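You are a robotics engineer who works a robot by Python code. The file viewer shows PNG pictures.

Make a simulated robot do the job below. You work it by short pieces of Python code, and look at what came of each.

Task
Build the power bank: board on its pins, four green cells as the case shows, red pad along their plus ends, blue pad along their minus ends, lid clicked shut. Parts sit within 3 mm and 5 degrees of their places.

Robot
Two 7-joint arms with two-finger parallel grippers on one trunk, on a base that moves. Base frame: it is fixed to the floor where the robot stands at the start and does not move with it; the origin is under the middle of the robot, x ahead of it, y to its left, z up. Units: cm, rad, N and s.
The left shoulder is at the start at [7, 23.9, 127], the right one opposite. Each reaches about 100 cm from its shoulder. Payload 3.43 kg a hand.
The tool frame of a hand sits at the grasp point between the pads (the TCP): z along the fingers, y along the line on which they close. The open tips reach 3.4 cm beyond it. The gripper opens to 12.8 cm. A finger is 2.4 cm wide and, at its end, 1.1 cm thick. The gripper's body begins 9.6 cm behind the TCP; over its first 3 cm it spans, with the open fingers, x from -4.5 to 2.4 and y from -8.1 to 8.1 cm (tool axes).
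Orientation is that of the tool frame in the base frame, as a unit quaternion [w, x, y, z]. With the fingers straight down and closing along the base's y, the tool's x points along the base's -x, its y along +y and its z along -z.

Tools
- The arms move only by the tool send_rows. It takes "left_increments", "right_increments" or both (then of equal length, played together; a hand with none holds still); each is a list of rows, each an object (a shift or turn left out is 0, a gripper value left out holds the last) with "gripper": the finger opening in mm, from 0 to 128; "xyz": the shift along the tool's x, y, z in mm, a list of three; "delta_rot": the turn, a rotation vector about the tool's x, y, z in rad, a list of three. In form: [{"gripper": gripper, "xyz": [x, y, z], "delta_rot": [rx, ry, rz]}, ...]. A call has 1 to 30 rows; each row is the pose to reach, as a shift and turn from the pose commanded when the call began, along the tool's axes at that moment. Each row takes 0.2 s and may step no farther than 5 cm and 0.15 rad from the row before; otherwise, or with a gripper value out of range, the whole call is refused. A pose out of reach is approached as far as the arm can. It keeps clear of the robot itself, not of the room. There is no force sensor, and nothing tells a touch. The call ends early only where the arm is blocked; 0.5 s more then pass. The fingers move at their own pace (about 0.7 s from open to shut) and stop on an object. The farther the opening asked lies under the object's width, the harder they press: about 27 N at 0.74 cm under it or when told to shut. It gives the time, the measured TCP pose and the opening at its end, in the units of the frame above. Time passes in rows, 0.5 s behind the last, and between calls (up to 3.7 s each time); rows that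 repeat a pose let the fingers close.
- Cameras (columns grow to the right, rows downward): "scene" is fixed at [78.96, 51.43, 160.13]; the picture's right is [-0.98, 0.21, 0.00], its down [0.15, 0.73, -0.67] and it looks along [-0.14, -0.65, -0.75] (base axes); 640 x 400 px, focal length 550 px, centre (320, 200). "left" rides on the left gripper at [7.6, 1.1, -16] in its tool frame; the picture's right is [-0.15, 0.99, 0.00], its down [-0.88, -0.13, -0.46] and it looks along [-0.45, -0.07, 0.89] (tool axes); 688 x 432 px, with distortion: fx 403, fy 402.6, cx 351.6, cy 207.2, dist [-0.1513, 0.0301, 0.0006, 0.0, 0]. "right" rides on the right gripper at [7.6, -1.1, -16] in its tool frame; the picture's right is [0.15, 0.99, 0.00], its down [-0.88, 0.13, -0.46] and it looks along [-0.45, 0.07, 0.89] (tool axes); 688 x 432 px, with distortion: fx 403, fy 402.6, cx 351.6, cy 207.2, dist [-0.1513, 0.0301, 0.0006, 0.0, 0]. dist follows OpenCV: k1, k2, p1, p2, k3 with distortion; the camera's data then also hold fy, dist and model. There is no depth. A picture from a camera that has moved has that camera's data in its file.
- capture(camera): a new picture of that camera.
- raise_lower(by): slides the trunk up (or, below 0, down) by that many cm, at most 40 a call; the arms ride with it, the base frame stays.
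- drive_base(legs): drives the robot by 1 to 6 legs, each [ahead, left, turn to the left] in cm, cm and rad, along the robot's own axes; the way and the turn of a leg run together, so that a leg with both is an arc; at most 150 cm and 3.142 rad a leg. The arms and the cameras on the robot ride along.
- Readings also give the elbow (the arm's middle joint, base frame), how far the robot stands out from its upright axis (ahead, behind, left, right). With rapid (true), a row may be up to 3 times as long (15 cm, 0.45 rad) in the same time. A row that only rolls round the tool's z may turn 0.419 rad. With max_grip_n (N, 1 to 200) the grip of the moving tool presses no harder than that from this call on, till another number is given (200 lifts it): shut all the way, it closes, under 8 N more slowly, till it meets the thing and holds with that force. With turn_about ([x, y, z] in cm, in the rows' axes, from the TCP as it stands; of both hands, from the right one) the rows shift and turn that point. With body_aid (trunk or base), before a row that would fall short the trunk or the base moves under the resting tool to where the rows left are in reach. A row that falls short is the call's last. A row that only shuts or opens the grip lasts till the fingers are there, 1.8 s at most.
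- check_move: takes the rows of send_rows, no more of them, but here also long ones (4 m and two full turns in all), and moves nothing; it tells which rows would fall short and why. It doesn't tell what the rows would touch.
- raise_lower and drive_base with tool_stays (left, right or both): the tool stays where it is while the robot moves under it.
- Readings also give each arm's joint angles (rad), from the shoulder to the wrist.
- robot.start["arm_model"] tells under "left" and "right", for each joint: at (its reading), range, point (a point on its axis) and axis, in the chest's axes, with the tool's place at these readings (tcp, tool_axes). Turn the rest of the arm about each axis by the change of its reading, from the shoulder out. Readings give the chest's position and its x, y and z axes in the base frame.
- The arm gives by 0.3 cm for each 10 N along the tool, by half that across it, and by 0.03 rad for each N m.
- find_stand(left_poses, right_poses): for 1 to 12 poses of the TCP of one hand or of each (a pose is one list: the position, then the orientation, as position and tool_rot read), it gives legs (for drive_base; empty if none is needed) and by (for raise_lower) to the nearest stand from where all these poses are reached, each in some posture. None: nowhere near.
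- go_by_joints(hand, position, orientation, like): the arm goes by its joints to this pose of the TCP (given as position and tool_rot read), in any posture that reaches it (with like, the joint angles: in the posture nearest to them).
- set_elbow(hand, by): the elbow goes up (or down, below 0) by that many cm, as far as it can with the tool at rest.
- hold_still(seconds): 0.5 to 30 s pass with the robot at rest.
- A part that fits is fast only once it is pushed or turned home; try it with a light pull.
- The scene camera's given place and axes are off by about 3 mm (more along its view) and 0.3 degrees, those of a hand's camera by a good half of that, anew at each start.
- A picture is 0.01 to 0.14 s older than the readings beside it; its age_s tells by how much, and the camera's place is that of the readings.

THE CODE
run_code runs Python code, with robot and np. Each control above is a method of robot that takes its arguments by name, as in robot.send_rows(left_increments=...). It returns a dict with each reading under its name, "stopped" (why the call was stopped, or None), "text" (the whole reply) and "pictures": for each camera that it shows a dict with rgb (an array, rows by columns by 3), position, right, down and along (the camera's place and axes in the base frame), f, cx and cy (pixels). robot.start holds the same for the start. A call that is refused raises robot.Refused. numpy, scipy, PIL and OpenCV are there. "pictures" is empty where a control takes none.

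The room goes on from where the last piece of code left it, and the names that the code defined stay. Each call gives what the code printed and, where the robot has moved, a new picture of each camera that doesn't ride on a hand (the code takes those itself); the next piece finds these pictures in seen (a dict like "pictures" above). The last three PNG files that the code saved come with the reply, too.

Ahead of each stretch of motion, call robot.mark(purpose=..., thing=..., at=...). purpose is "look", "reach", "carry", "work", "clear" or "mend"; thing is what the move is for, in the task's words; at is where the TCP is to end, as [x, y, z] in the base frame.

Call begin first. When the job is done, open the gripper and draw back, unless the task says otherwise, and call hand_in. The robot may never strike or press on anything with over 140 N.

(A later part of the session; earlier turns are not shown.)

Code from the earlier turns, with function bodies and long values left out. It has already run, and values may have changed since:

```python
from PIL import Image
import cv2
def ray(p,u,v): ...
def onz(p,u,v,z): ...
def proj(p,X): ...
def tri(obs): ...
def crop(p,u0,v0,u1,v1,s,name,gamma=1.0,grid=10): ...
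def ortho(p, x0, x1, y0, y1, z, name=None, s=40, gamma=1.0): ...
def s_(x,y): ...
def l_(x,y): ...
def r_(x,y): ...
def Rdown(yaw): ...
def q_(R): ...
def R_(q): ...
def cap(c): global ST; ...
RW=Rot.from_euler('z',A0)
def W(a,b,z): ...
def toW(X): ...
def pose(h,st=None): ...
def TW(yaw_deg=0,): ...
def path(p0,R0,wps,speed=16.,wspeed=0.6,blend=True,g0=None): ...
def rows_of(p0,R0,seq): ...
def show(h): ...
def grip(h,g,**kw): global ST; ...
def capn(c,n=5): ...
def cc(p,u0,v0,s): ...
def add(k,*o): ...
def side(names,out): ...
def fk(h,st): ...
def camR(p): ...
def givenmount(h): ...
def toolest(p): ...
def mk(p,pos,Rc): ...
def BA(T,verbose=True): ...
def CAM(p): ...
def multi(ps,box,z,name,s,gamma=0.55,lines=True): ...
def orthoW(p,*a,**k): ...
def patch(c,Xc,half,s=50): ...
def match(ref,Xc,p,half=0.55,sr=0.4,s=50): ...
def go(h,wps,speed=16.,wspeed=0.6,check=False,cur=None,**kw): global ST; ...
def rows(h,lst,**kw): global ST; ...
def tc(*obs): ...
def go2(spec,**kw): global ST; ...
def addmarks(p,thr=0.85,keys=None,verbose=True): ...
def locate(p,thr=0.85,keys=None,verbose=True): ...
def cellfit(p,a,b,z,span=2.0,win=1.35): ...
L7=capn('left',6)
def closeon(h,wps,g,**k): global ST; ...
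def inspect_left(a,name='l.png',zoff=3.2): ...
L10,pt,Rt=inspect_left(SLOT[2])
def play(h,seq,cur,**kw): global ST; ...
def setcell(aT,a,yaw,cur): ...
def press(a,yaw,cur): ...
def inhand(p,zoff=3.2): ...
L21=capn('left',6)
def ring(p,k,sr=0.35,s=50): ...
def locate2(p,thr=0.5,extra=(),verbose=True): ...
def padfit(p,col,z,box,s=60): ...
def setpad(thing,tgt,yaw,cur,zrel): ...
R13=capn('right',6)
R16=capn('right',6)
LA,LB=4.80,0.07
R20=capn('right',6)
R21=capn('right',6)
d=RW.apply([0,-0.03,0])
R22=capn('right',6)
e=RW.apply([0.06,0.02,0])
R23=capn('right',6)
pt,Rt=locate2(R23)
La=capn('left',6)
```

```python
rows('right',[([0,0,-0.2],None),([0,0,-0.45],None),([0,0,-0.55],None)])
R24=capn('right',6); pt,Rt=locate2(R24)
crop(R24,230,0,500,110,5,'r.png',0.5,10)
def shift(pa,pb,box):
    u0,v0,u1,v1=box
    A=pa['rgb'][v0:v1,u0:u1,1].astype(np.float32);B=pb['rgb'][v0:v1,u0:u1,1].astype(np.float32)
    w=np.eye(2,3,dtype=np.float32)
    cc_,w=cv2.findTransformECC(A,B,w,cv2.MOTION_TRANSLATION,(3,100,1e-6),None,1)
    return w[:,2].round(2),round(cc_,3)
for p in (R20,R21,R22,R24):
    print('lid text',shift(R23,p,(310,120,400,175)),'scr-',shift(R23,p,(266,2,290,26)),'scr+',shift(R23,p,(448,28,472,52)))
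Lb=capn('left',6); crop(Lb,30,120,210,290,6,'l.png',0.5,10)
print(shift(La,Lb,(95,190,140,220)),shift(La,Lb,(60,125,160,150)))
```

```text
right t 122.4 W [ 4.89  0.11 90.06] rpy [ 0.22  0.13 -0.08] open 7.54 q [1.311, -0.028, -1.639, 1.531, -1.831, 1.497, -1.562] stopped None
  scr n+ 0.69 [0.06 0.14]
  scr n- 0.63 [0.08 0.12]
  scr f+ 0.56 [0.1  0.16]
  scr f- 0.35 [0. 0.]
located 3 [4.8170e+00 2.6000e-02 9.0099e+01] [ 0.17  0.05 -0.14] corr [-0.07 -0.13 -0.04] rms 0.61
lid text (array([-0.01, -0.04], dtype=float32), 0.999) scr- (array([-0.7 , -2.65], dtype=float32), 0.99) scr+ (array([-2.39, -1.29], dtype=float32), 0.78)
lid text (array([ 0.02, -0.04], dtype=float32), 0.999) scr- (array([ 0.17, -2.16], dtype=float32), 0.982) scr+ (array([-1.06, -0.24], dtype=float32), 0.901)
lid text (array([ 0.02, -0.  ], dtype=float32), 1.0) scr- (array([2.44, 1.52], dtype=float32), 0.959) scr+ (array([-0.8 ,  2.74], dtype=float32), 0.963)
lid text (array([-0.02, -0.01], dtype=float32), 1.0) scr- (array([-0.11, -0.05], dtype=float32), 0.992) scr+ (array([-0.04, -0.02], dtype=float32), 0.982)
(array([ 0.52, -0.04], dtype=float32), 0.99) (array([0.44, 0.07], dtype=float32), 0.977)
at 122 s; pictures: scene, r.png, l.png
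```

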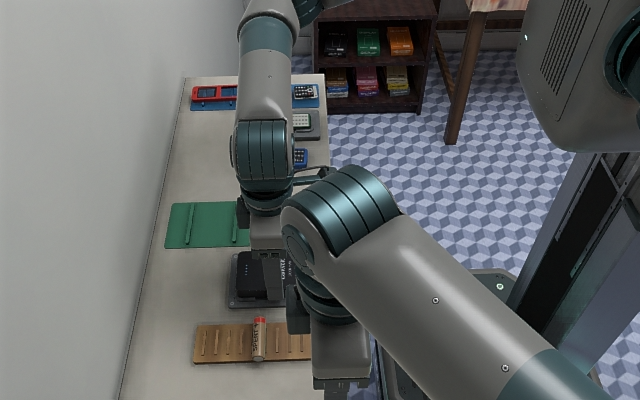

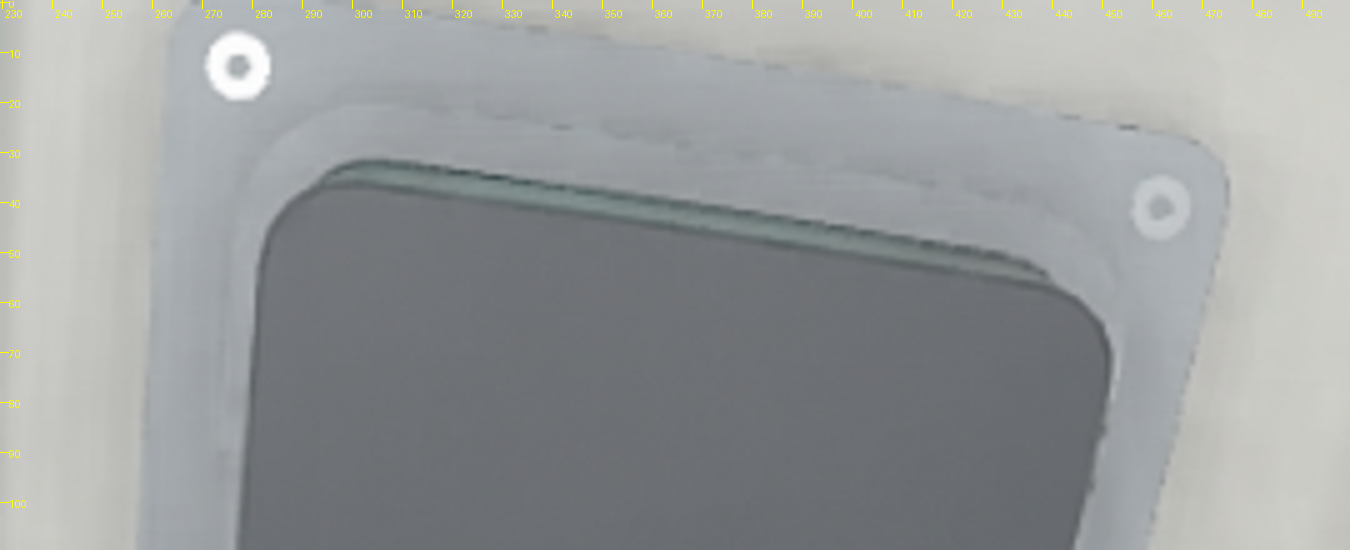

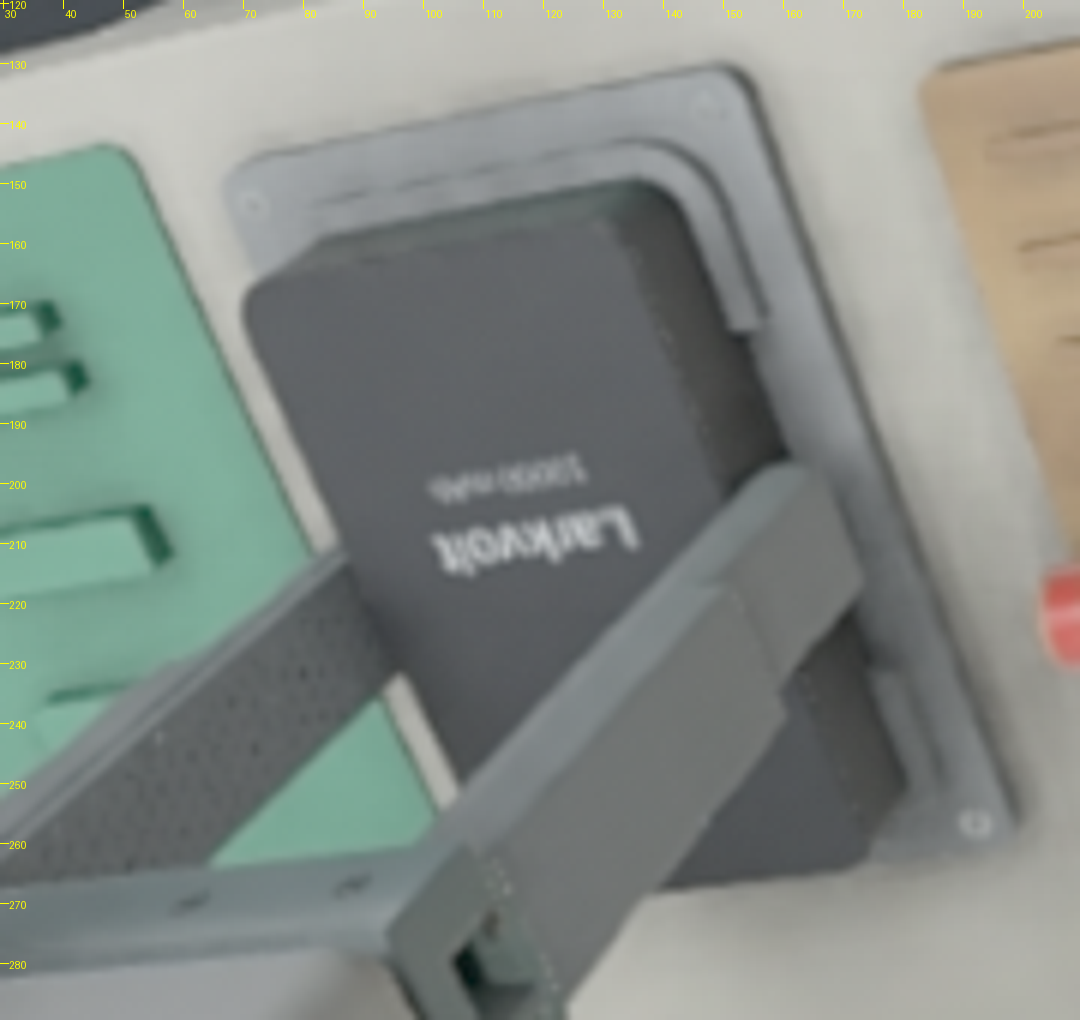

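```python
rows('right',[([0,0,0.4],None),([0,0,0.9],None),([0,0,1.3],None),([0,0,1.55],None)])
R25=capn('right',6); pt,Rt=locate2(R25)
crop(R25,230,0,500,110,5,'r.png',0.5,10)
print('lid text',shift(R23,R25,(310,120,400,175)),'scr-',shift(R23,R25,(266,2,290,26)),'scr+',shift(R23,R25,(448,28,472,52)))
Lc=capn('left',6); crop(Lc,30,120,210,290,6,'l.png',0.5,10)
print(shift(Lb,Lc,(95,190,140,220)),shift(Lb,Lc,(60,125,160,150)))
```

```text
right t 123.7 W [4.770e+00 2.000e-02 9.037e+01] rpy [ 0.34  0.03 -0.2 ] open 7.54 q [1.318, -0.021, -1.637, 1.553, -1.829, 1.499, -1.546] stopped None
  scr n+ 0.72 [0.12 0.08]
  scr n- 0.61 [0.14 0.1 ]
  scr f+ 0.52 [0.1 0.1]
  scr f- 0.36 [0.1  0.28]
located 3 [ 4.7470e+00 -2.2000e-02  9.0418e+01] [ 0.38 -0.09 -0.24] corr [-0.13 -0.1   0.03] rms 0.64
lid text (array([0.03, 0.02], dtype=float32), 1.0) scr- (array([0.9 , 1.18], dtype=float32), 0.986) scr+ (array([-1.68,  0.69], dtype=float32), 0.784)
(array([-3.18,  0.15], dtype=float32), 0.984) (array([-1.17, -0.74], dtype=float32), 0.985)
at 124 s; pictures: scene, r.png, l.png
```

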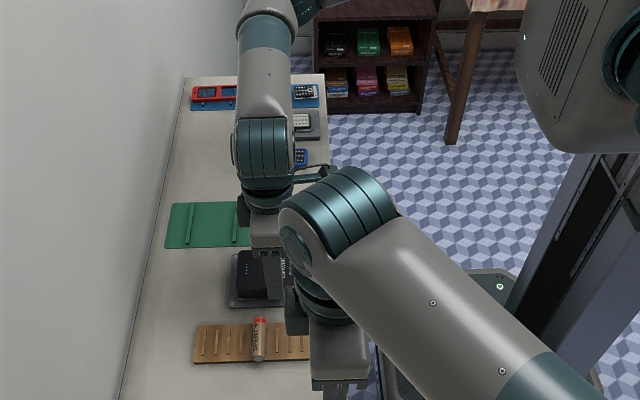

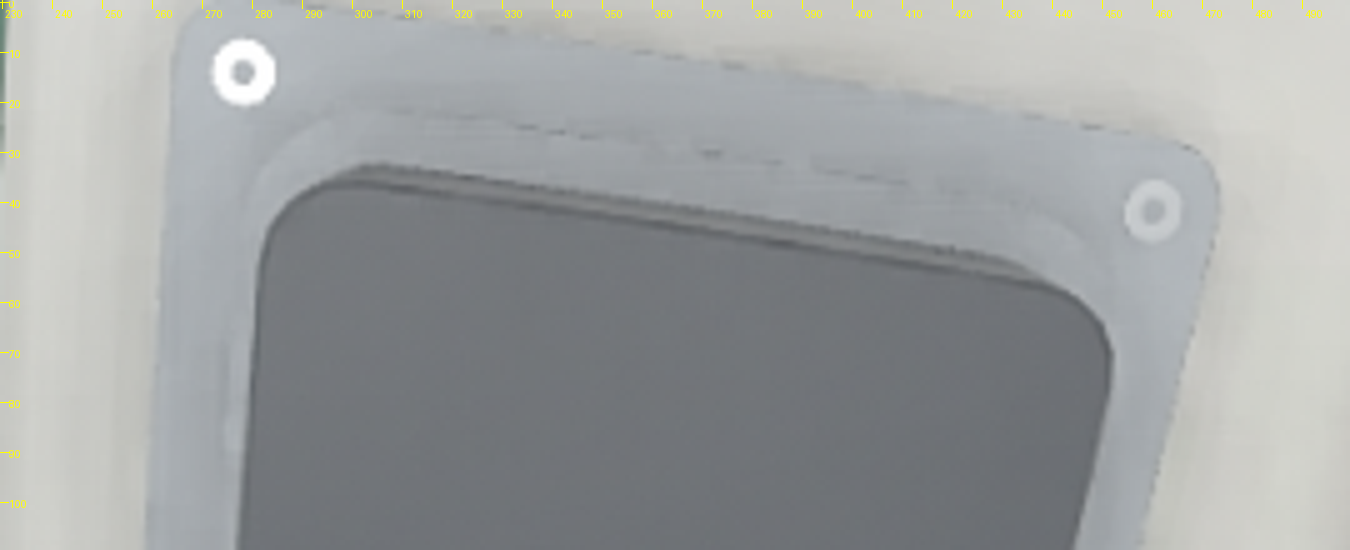

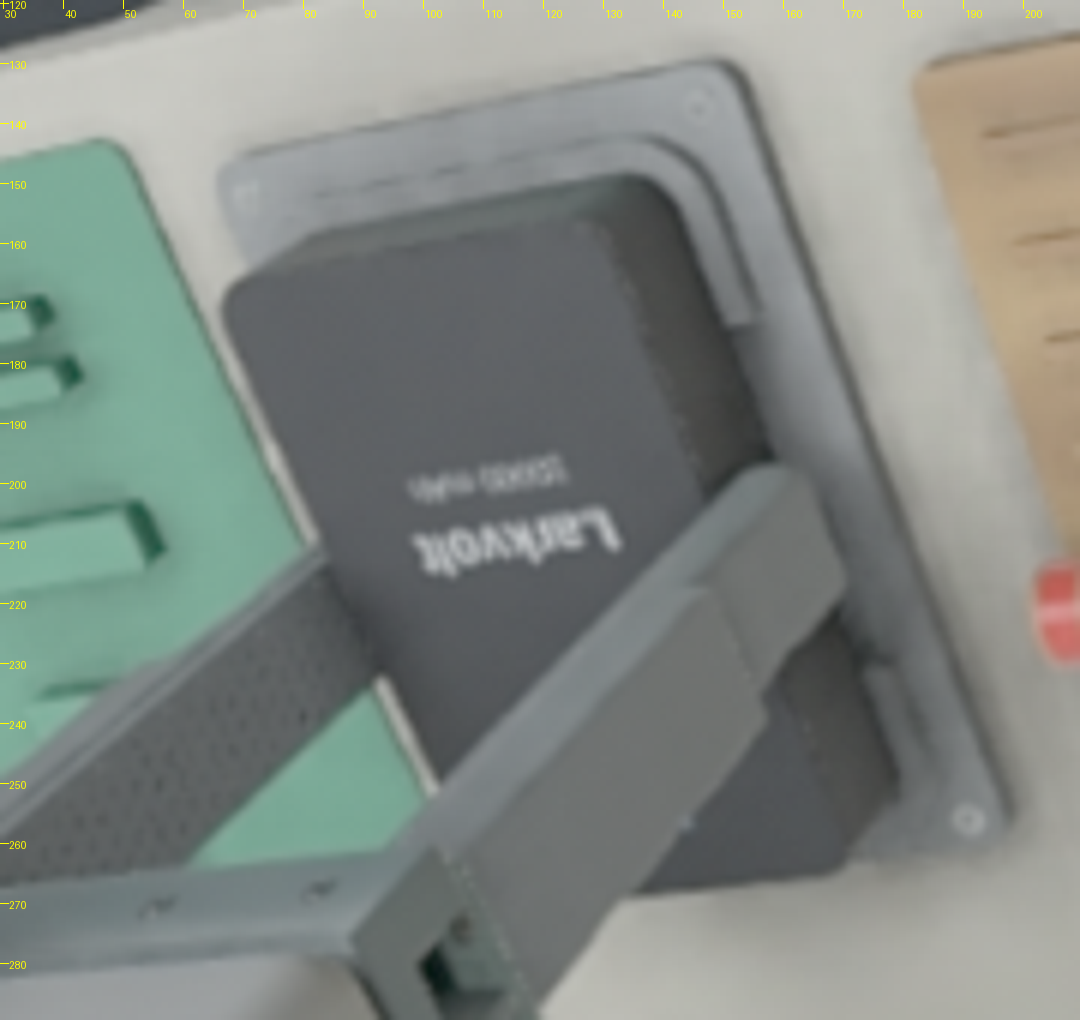

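```python
Lc=capn('left',14)
def aligned(p,ref):
    d,_=shift(ref,p,(140,120,175,175)); M=np.float32([[1,0,d[0]],[0,1,d[1]]])
    q=dict(ref); q['rgb']=cv2.warpAffine(p['rgb'].astype(np.float32),M,(688,432),flags=cv2.INTER_CUBIC|cv2.WARP_INVERSE_MAP).clip(0,255); print(d); return q
q1=aligned(Lb,Lb);q2=aligned(Lc,Lb);q0=aligned(L21,Lb)
for q,n in ((q0,'a.png'),(q1,'b.png'),(q2,'c.png')):
    qq=dict(q); qq['rgb']=np.clip(q['rgb']*2.2,0,255); crop(qq,125,140,175,205,10,n,0.6,5)
side(['a.png','b.png','c.png'],'l.png')
for q in (q0,q1,q2):
    prof=np.mean([np.interp(np.arange(135,166,1.0)+(v-186)*0.33,np.arange(688),q['rgb'][v,:,1]) for v in range(179,193)],0)
    print(prof.round().astype(int))
Sx=capn('scene',10); qq=dict(Sx); qq['rgb']=np.clip(Sx['rgb']*1.8,0,255); crop(qq,222,240,292,315,14,'s.png',0.6,5)
```

```text
[0. 0.]
[-1.22 -0.82]
[-2.34 -0.59]
[134 141 144 145 145 143 131 107  84  70  71  79  82  75  56  33  28  31
  26  18  14  14  22  43  61  71  79  89  97 103 107]
[38 38 39 38 38 38 38 37 34 30 27 24 22 21 20 19 18 16 15 14 13 12 16 29
 42 47 52 57 61 65 70]
[38 38 38 38 37 36 32 29 27 24 23 22 22 21 20 18 17 16 15 15 14 18 26 32
 36 41 47 54 60 64 68]
at 124 s; pictures: l.png, s.png
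```

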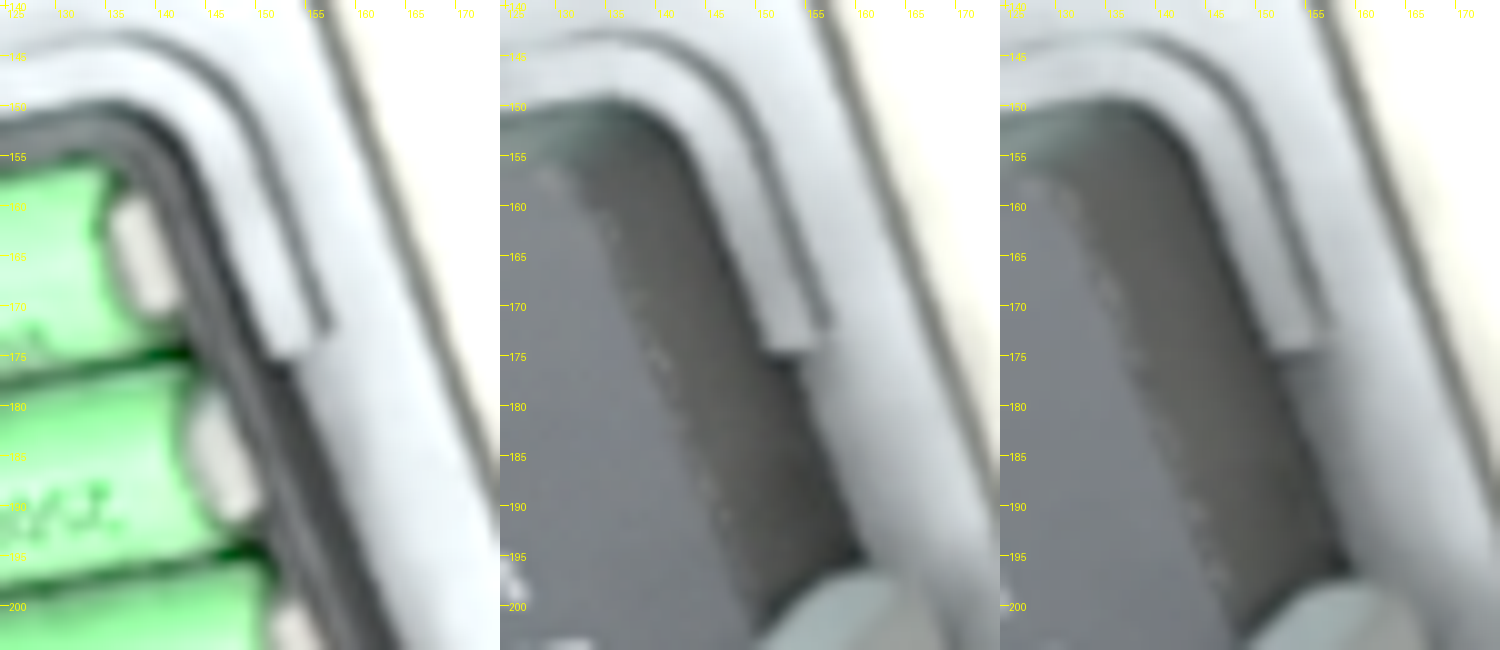

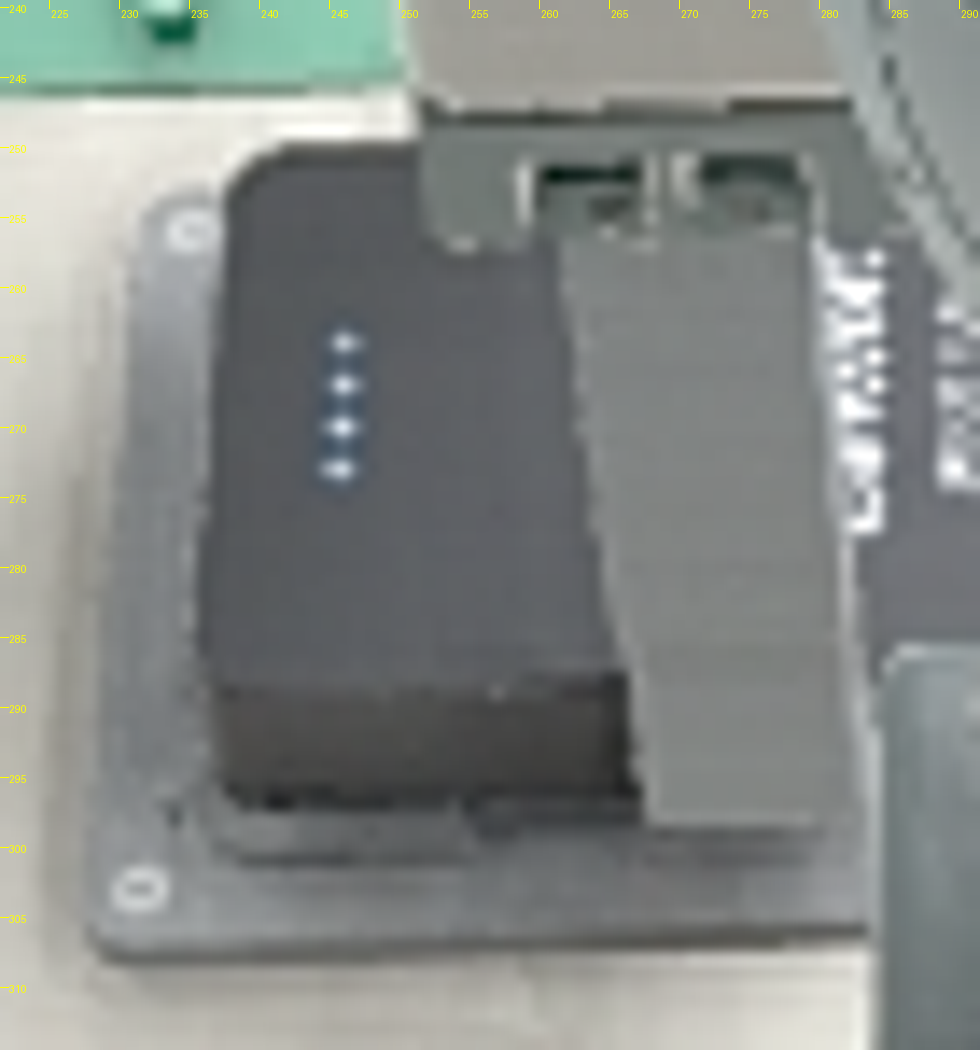

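```python
robot.mark(purpose='carry',thing='power bank',at=W(LA,LB,90.1).tolist())
e=RW.apply([0.02,0.03,0])
rows('right',[(e*0.5+[0,0,-0.2],None),(e+[0,0,-0.45],None),(e+[0,0,-0.55],None)])
robot.mark(purpose='clear',thing='lid',at=W(-6,-14,104).tolist())
p0,R0=pose('right'); p0=p0+[0,0,-0.15]
seq=[(p0+[0,0,0.1],R0,76.),(p0+[0,0,0.15],R0,86.),(p0+[0,0,0.15],R0,94.)]
seq+=path(p0+[0,0,0.15],R0,[(p0+[0,0,5],R0,110,8),(W(-6,-14,104),TW(0),128)],speed=16,g0=94.)
pl,Rl=pose('left'); n=len(seq)
ST=robot.send_rows(right_increments=rows_of(p0,R0,seq),left_increments=[{'gripper':float(g)} for g in np.linspace(40,128,n)])
show('right');show('left')
R26=capn('right',8); locate2(R26); Ld=capn('left',8); Sx=capn('scene',6)
Image.fromarray(R26['rgb'].astype(np.uint8)).resize((1376,864),Image.BICUBIC).save('r.png')
multi([R26,Sx],(-3.5,13,-6,6),87.73,'s.png',55,0.55)
Image.fromarray(Ld['rgb'].astype(np.uint8)).resize((1376,864),Image.BICUBIC).save('l.png')
```

```text
right t 124.5 W [ 4.840e+00 -2.000e-02  9.005e+01] rpy [ 0.1   0.12 -0.2 ] open 7.54 q [1.314, -0.026, -1.641, 1.536, -1.829, 1.497, -1.557] stopped None
right t 128.2 W [ -6.23 -13.93 103.93] rpy [ 0.14 -0.33  0.26] open 12.52 q [1.482, 0.274, -1.494, 2.222, -1.618, 1.665, -1.199] stopped None
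left t 128.2 W [ -2.79  24.85 105.81] rpy [-0.14  0.33 -0.31] open 12.8 q [1.59, 1.307, -1.546, 2.255, -1.539, 1.602, -2.199] stopped None
  scr n+ 0.47 [ 0.08 -0.14]
  scr n- 0.49 [-0.02 -0.12]
  scr f- 0.55 [-0.08 -0.08]
located 1 [ -6.113 -13.917 103.973] [ 0.13 -0.43  0.22] corr [0.03 0.04 0.04] rms 0.34
at 128 s; pictures: scene, r.png, s.png, l.png
```

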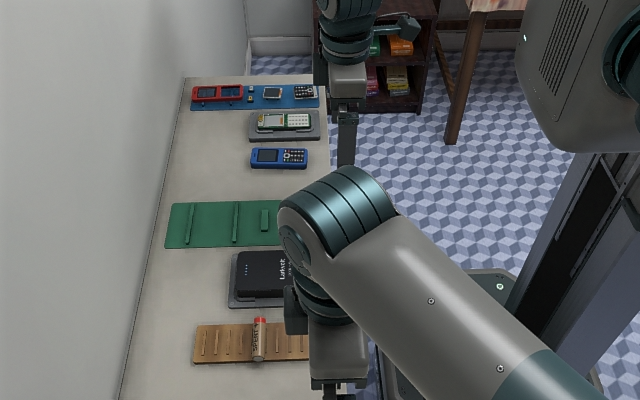

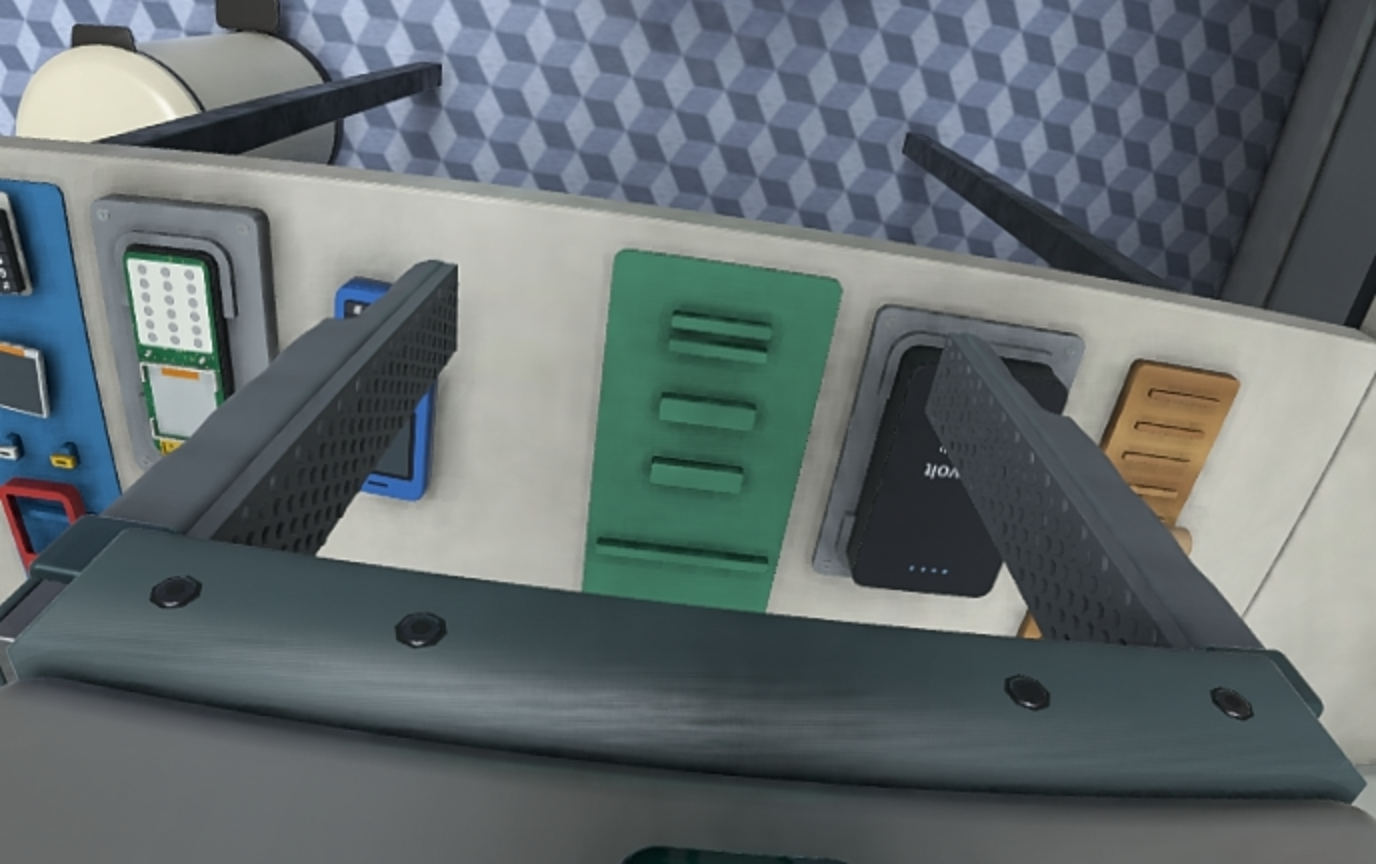

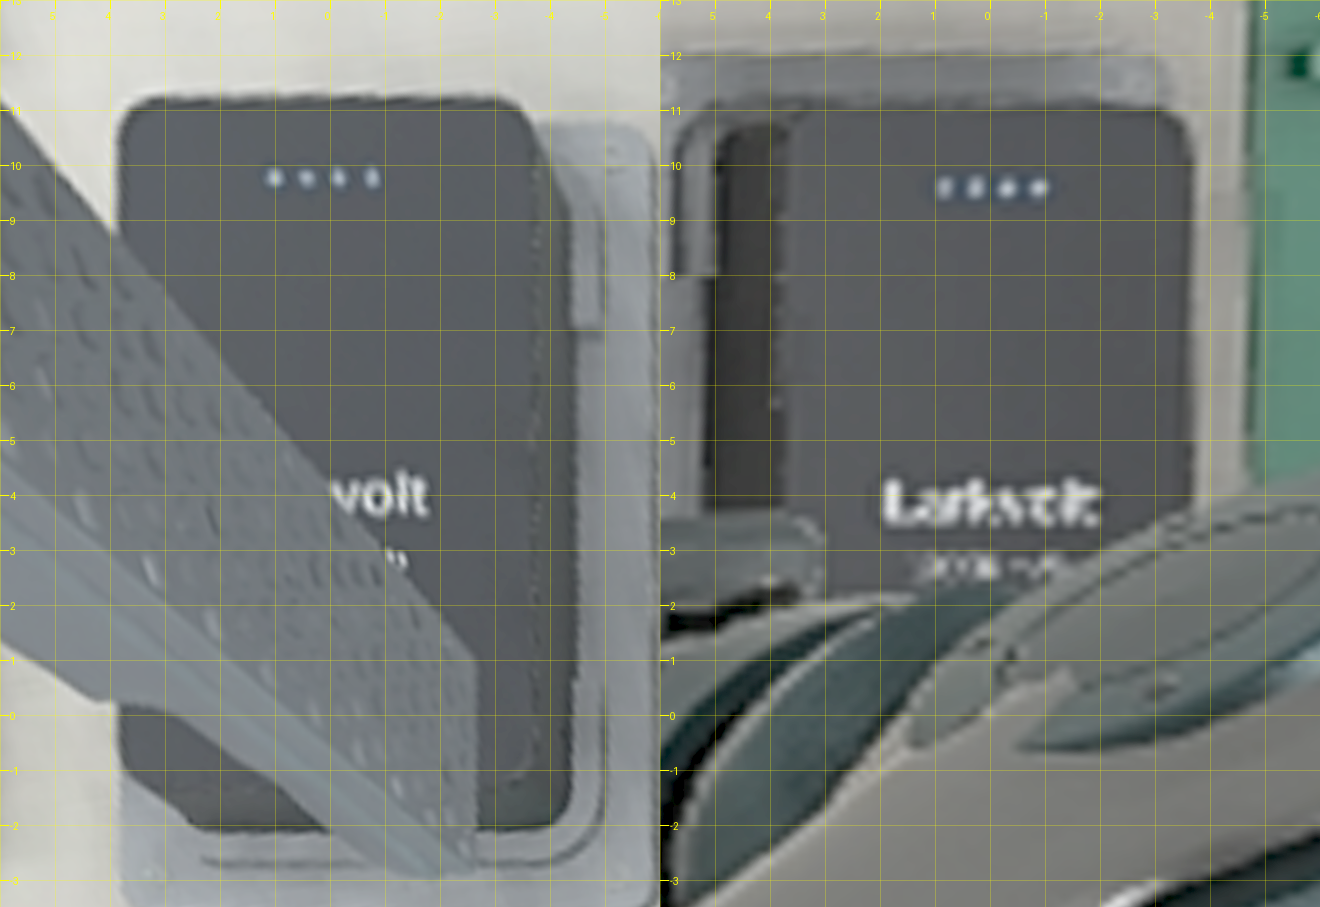

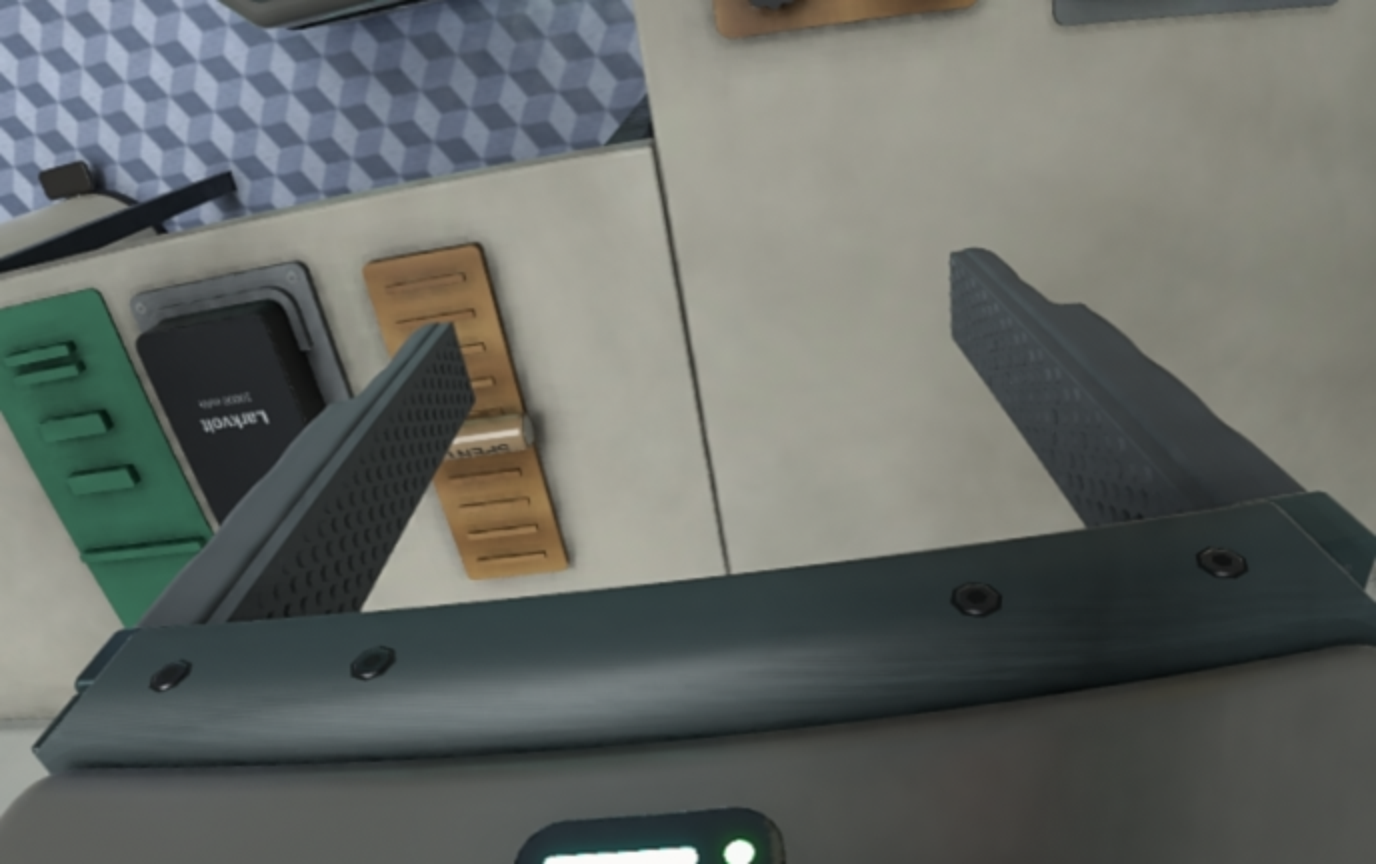

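Request:
hand_in()

```text
Handed in.
```

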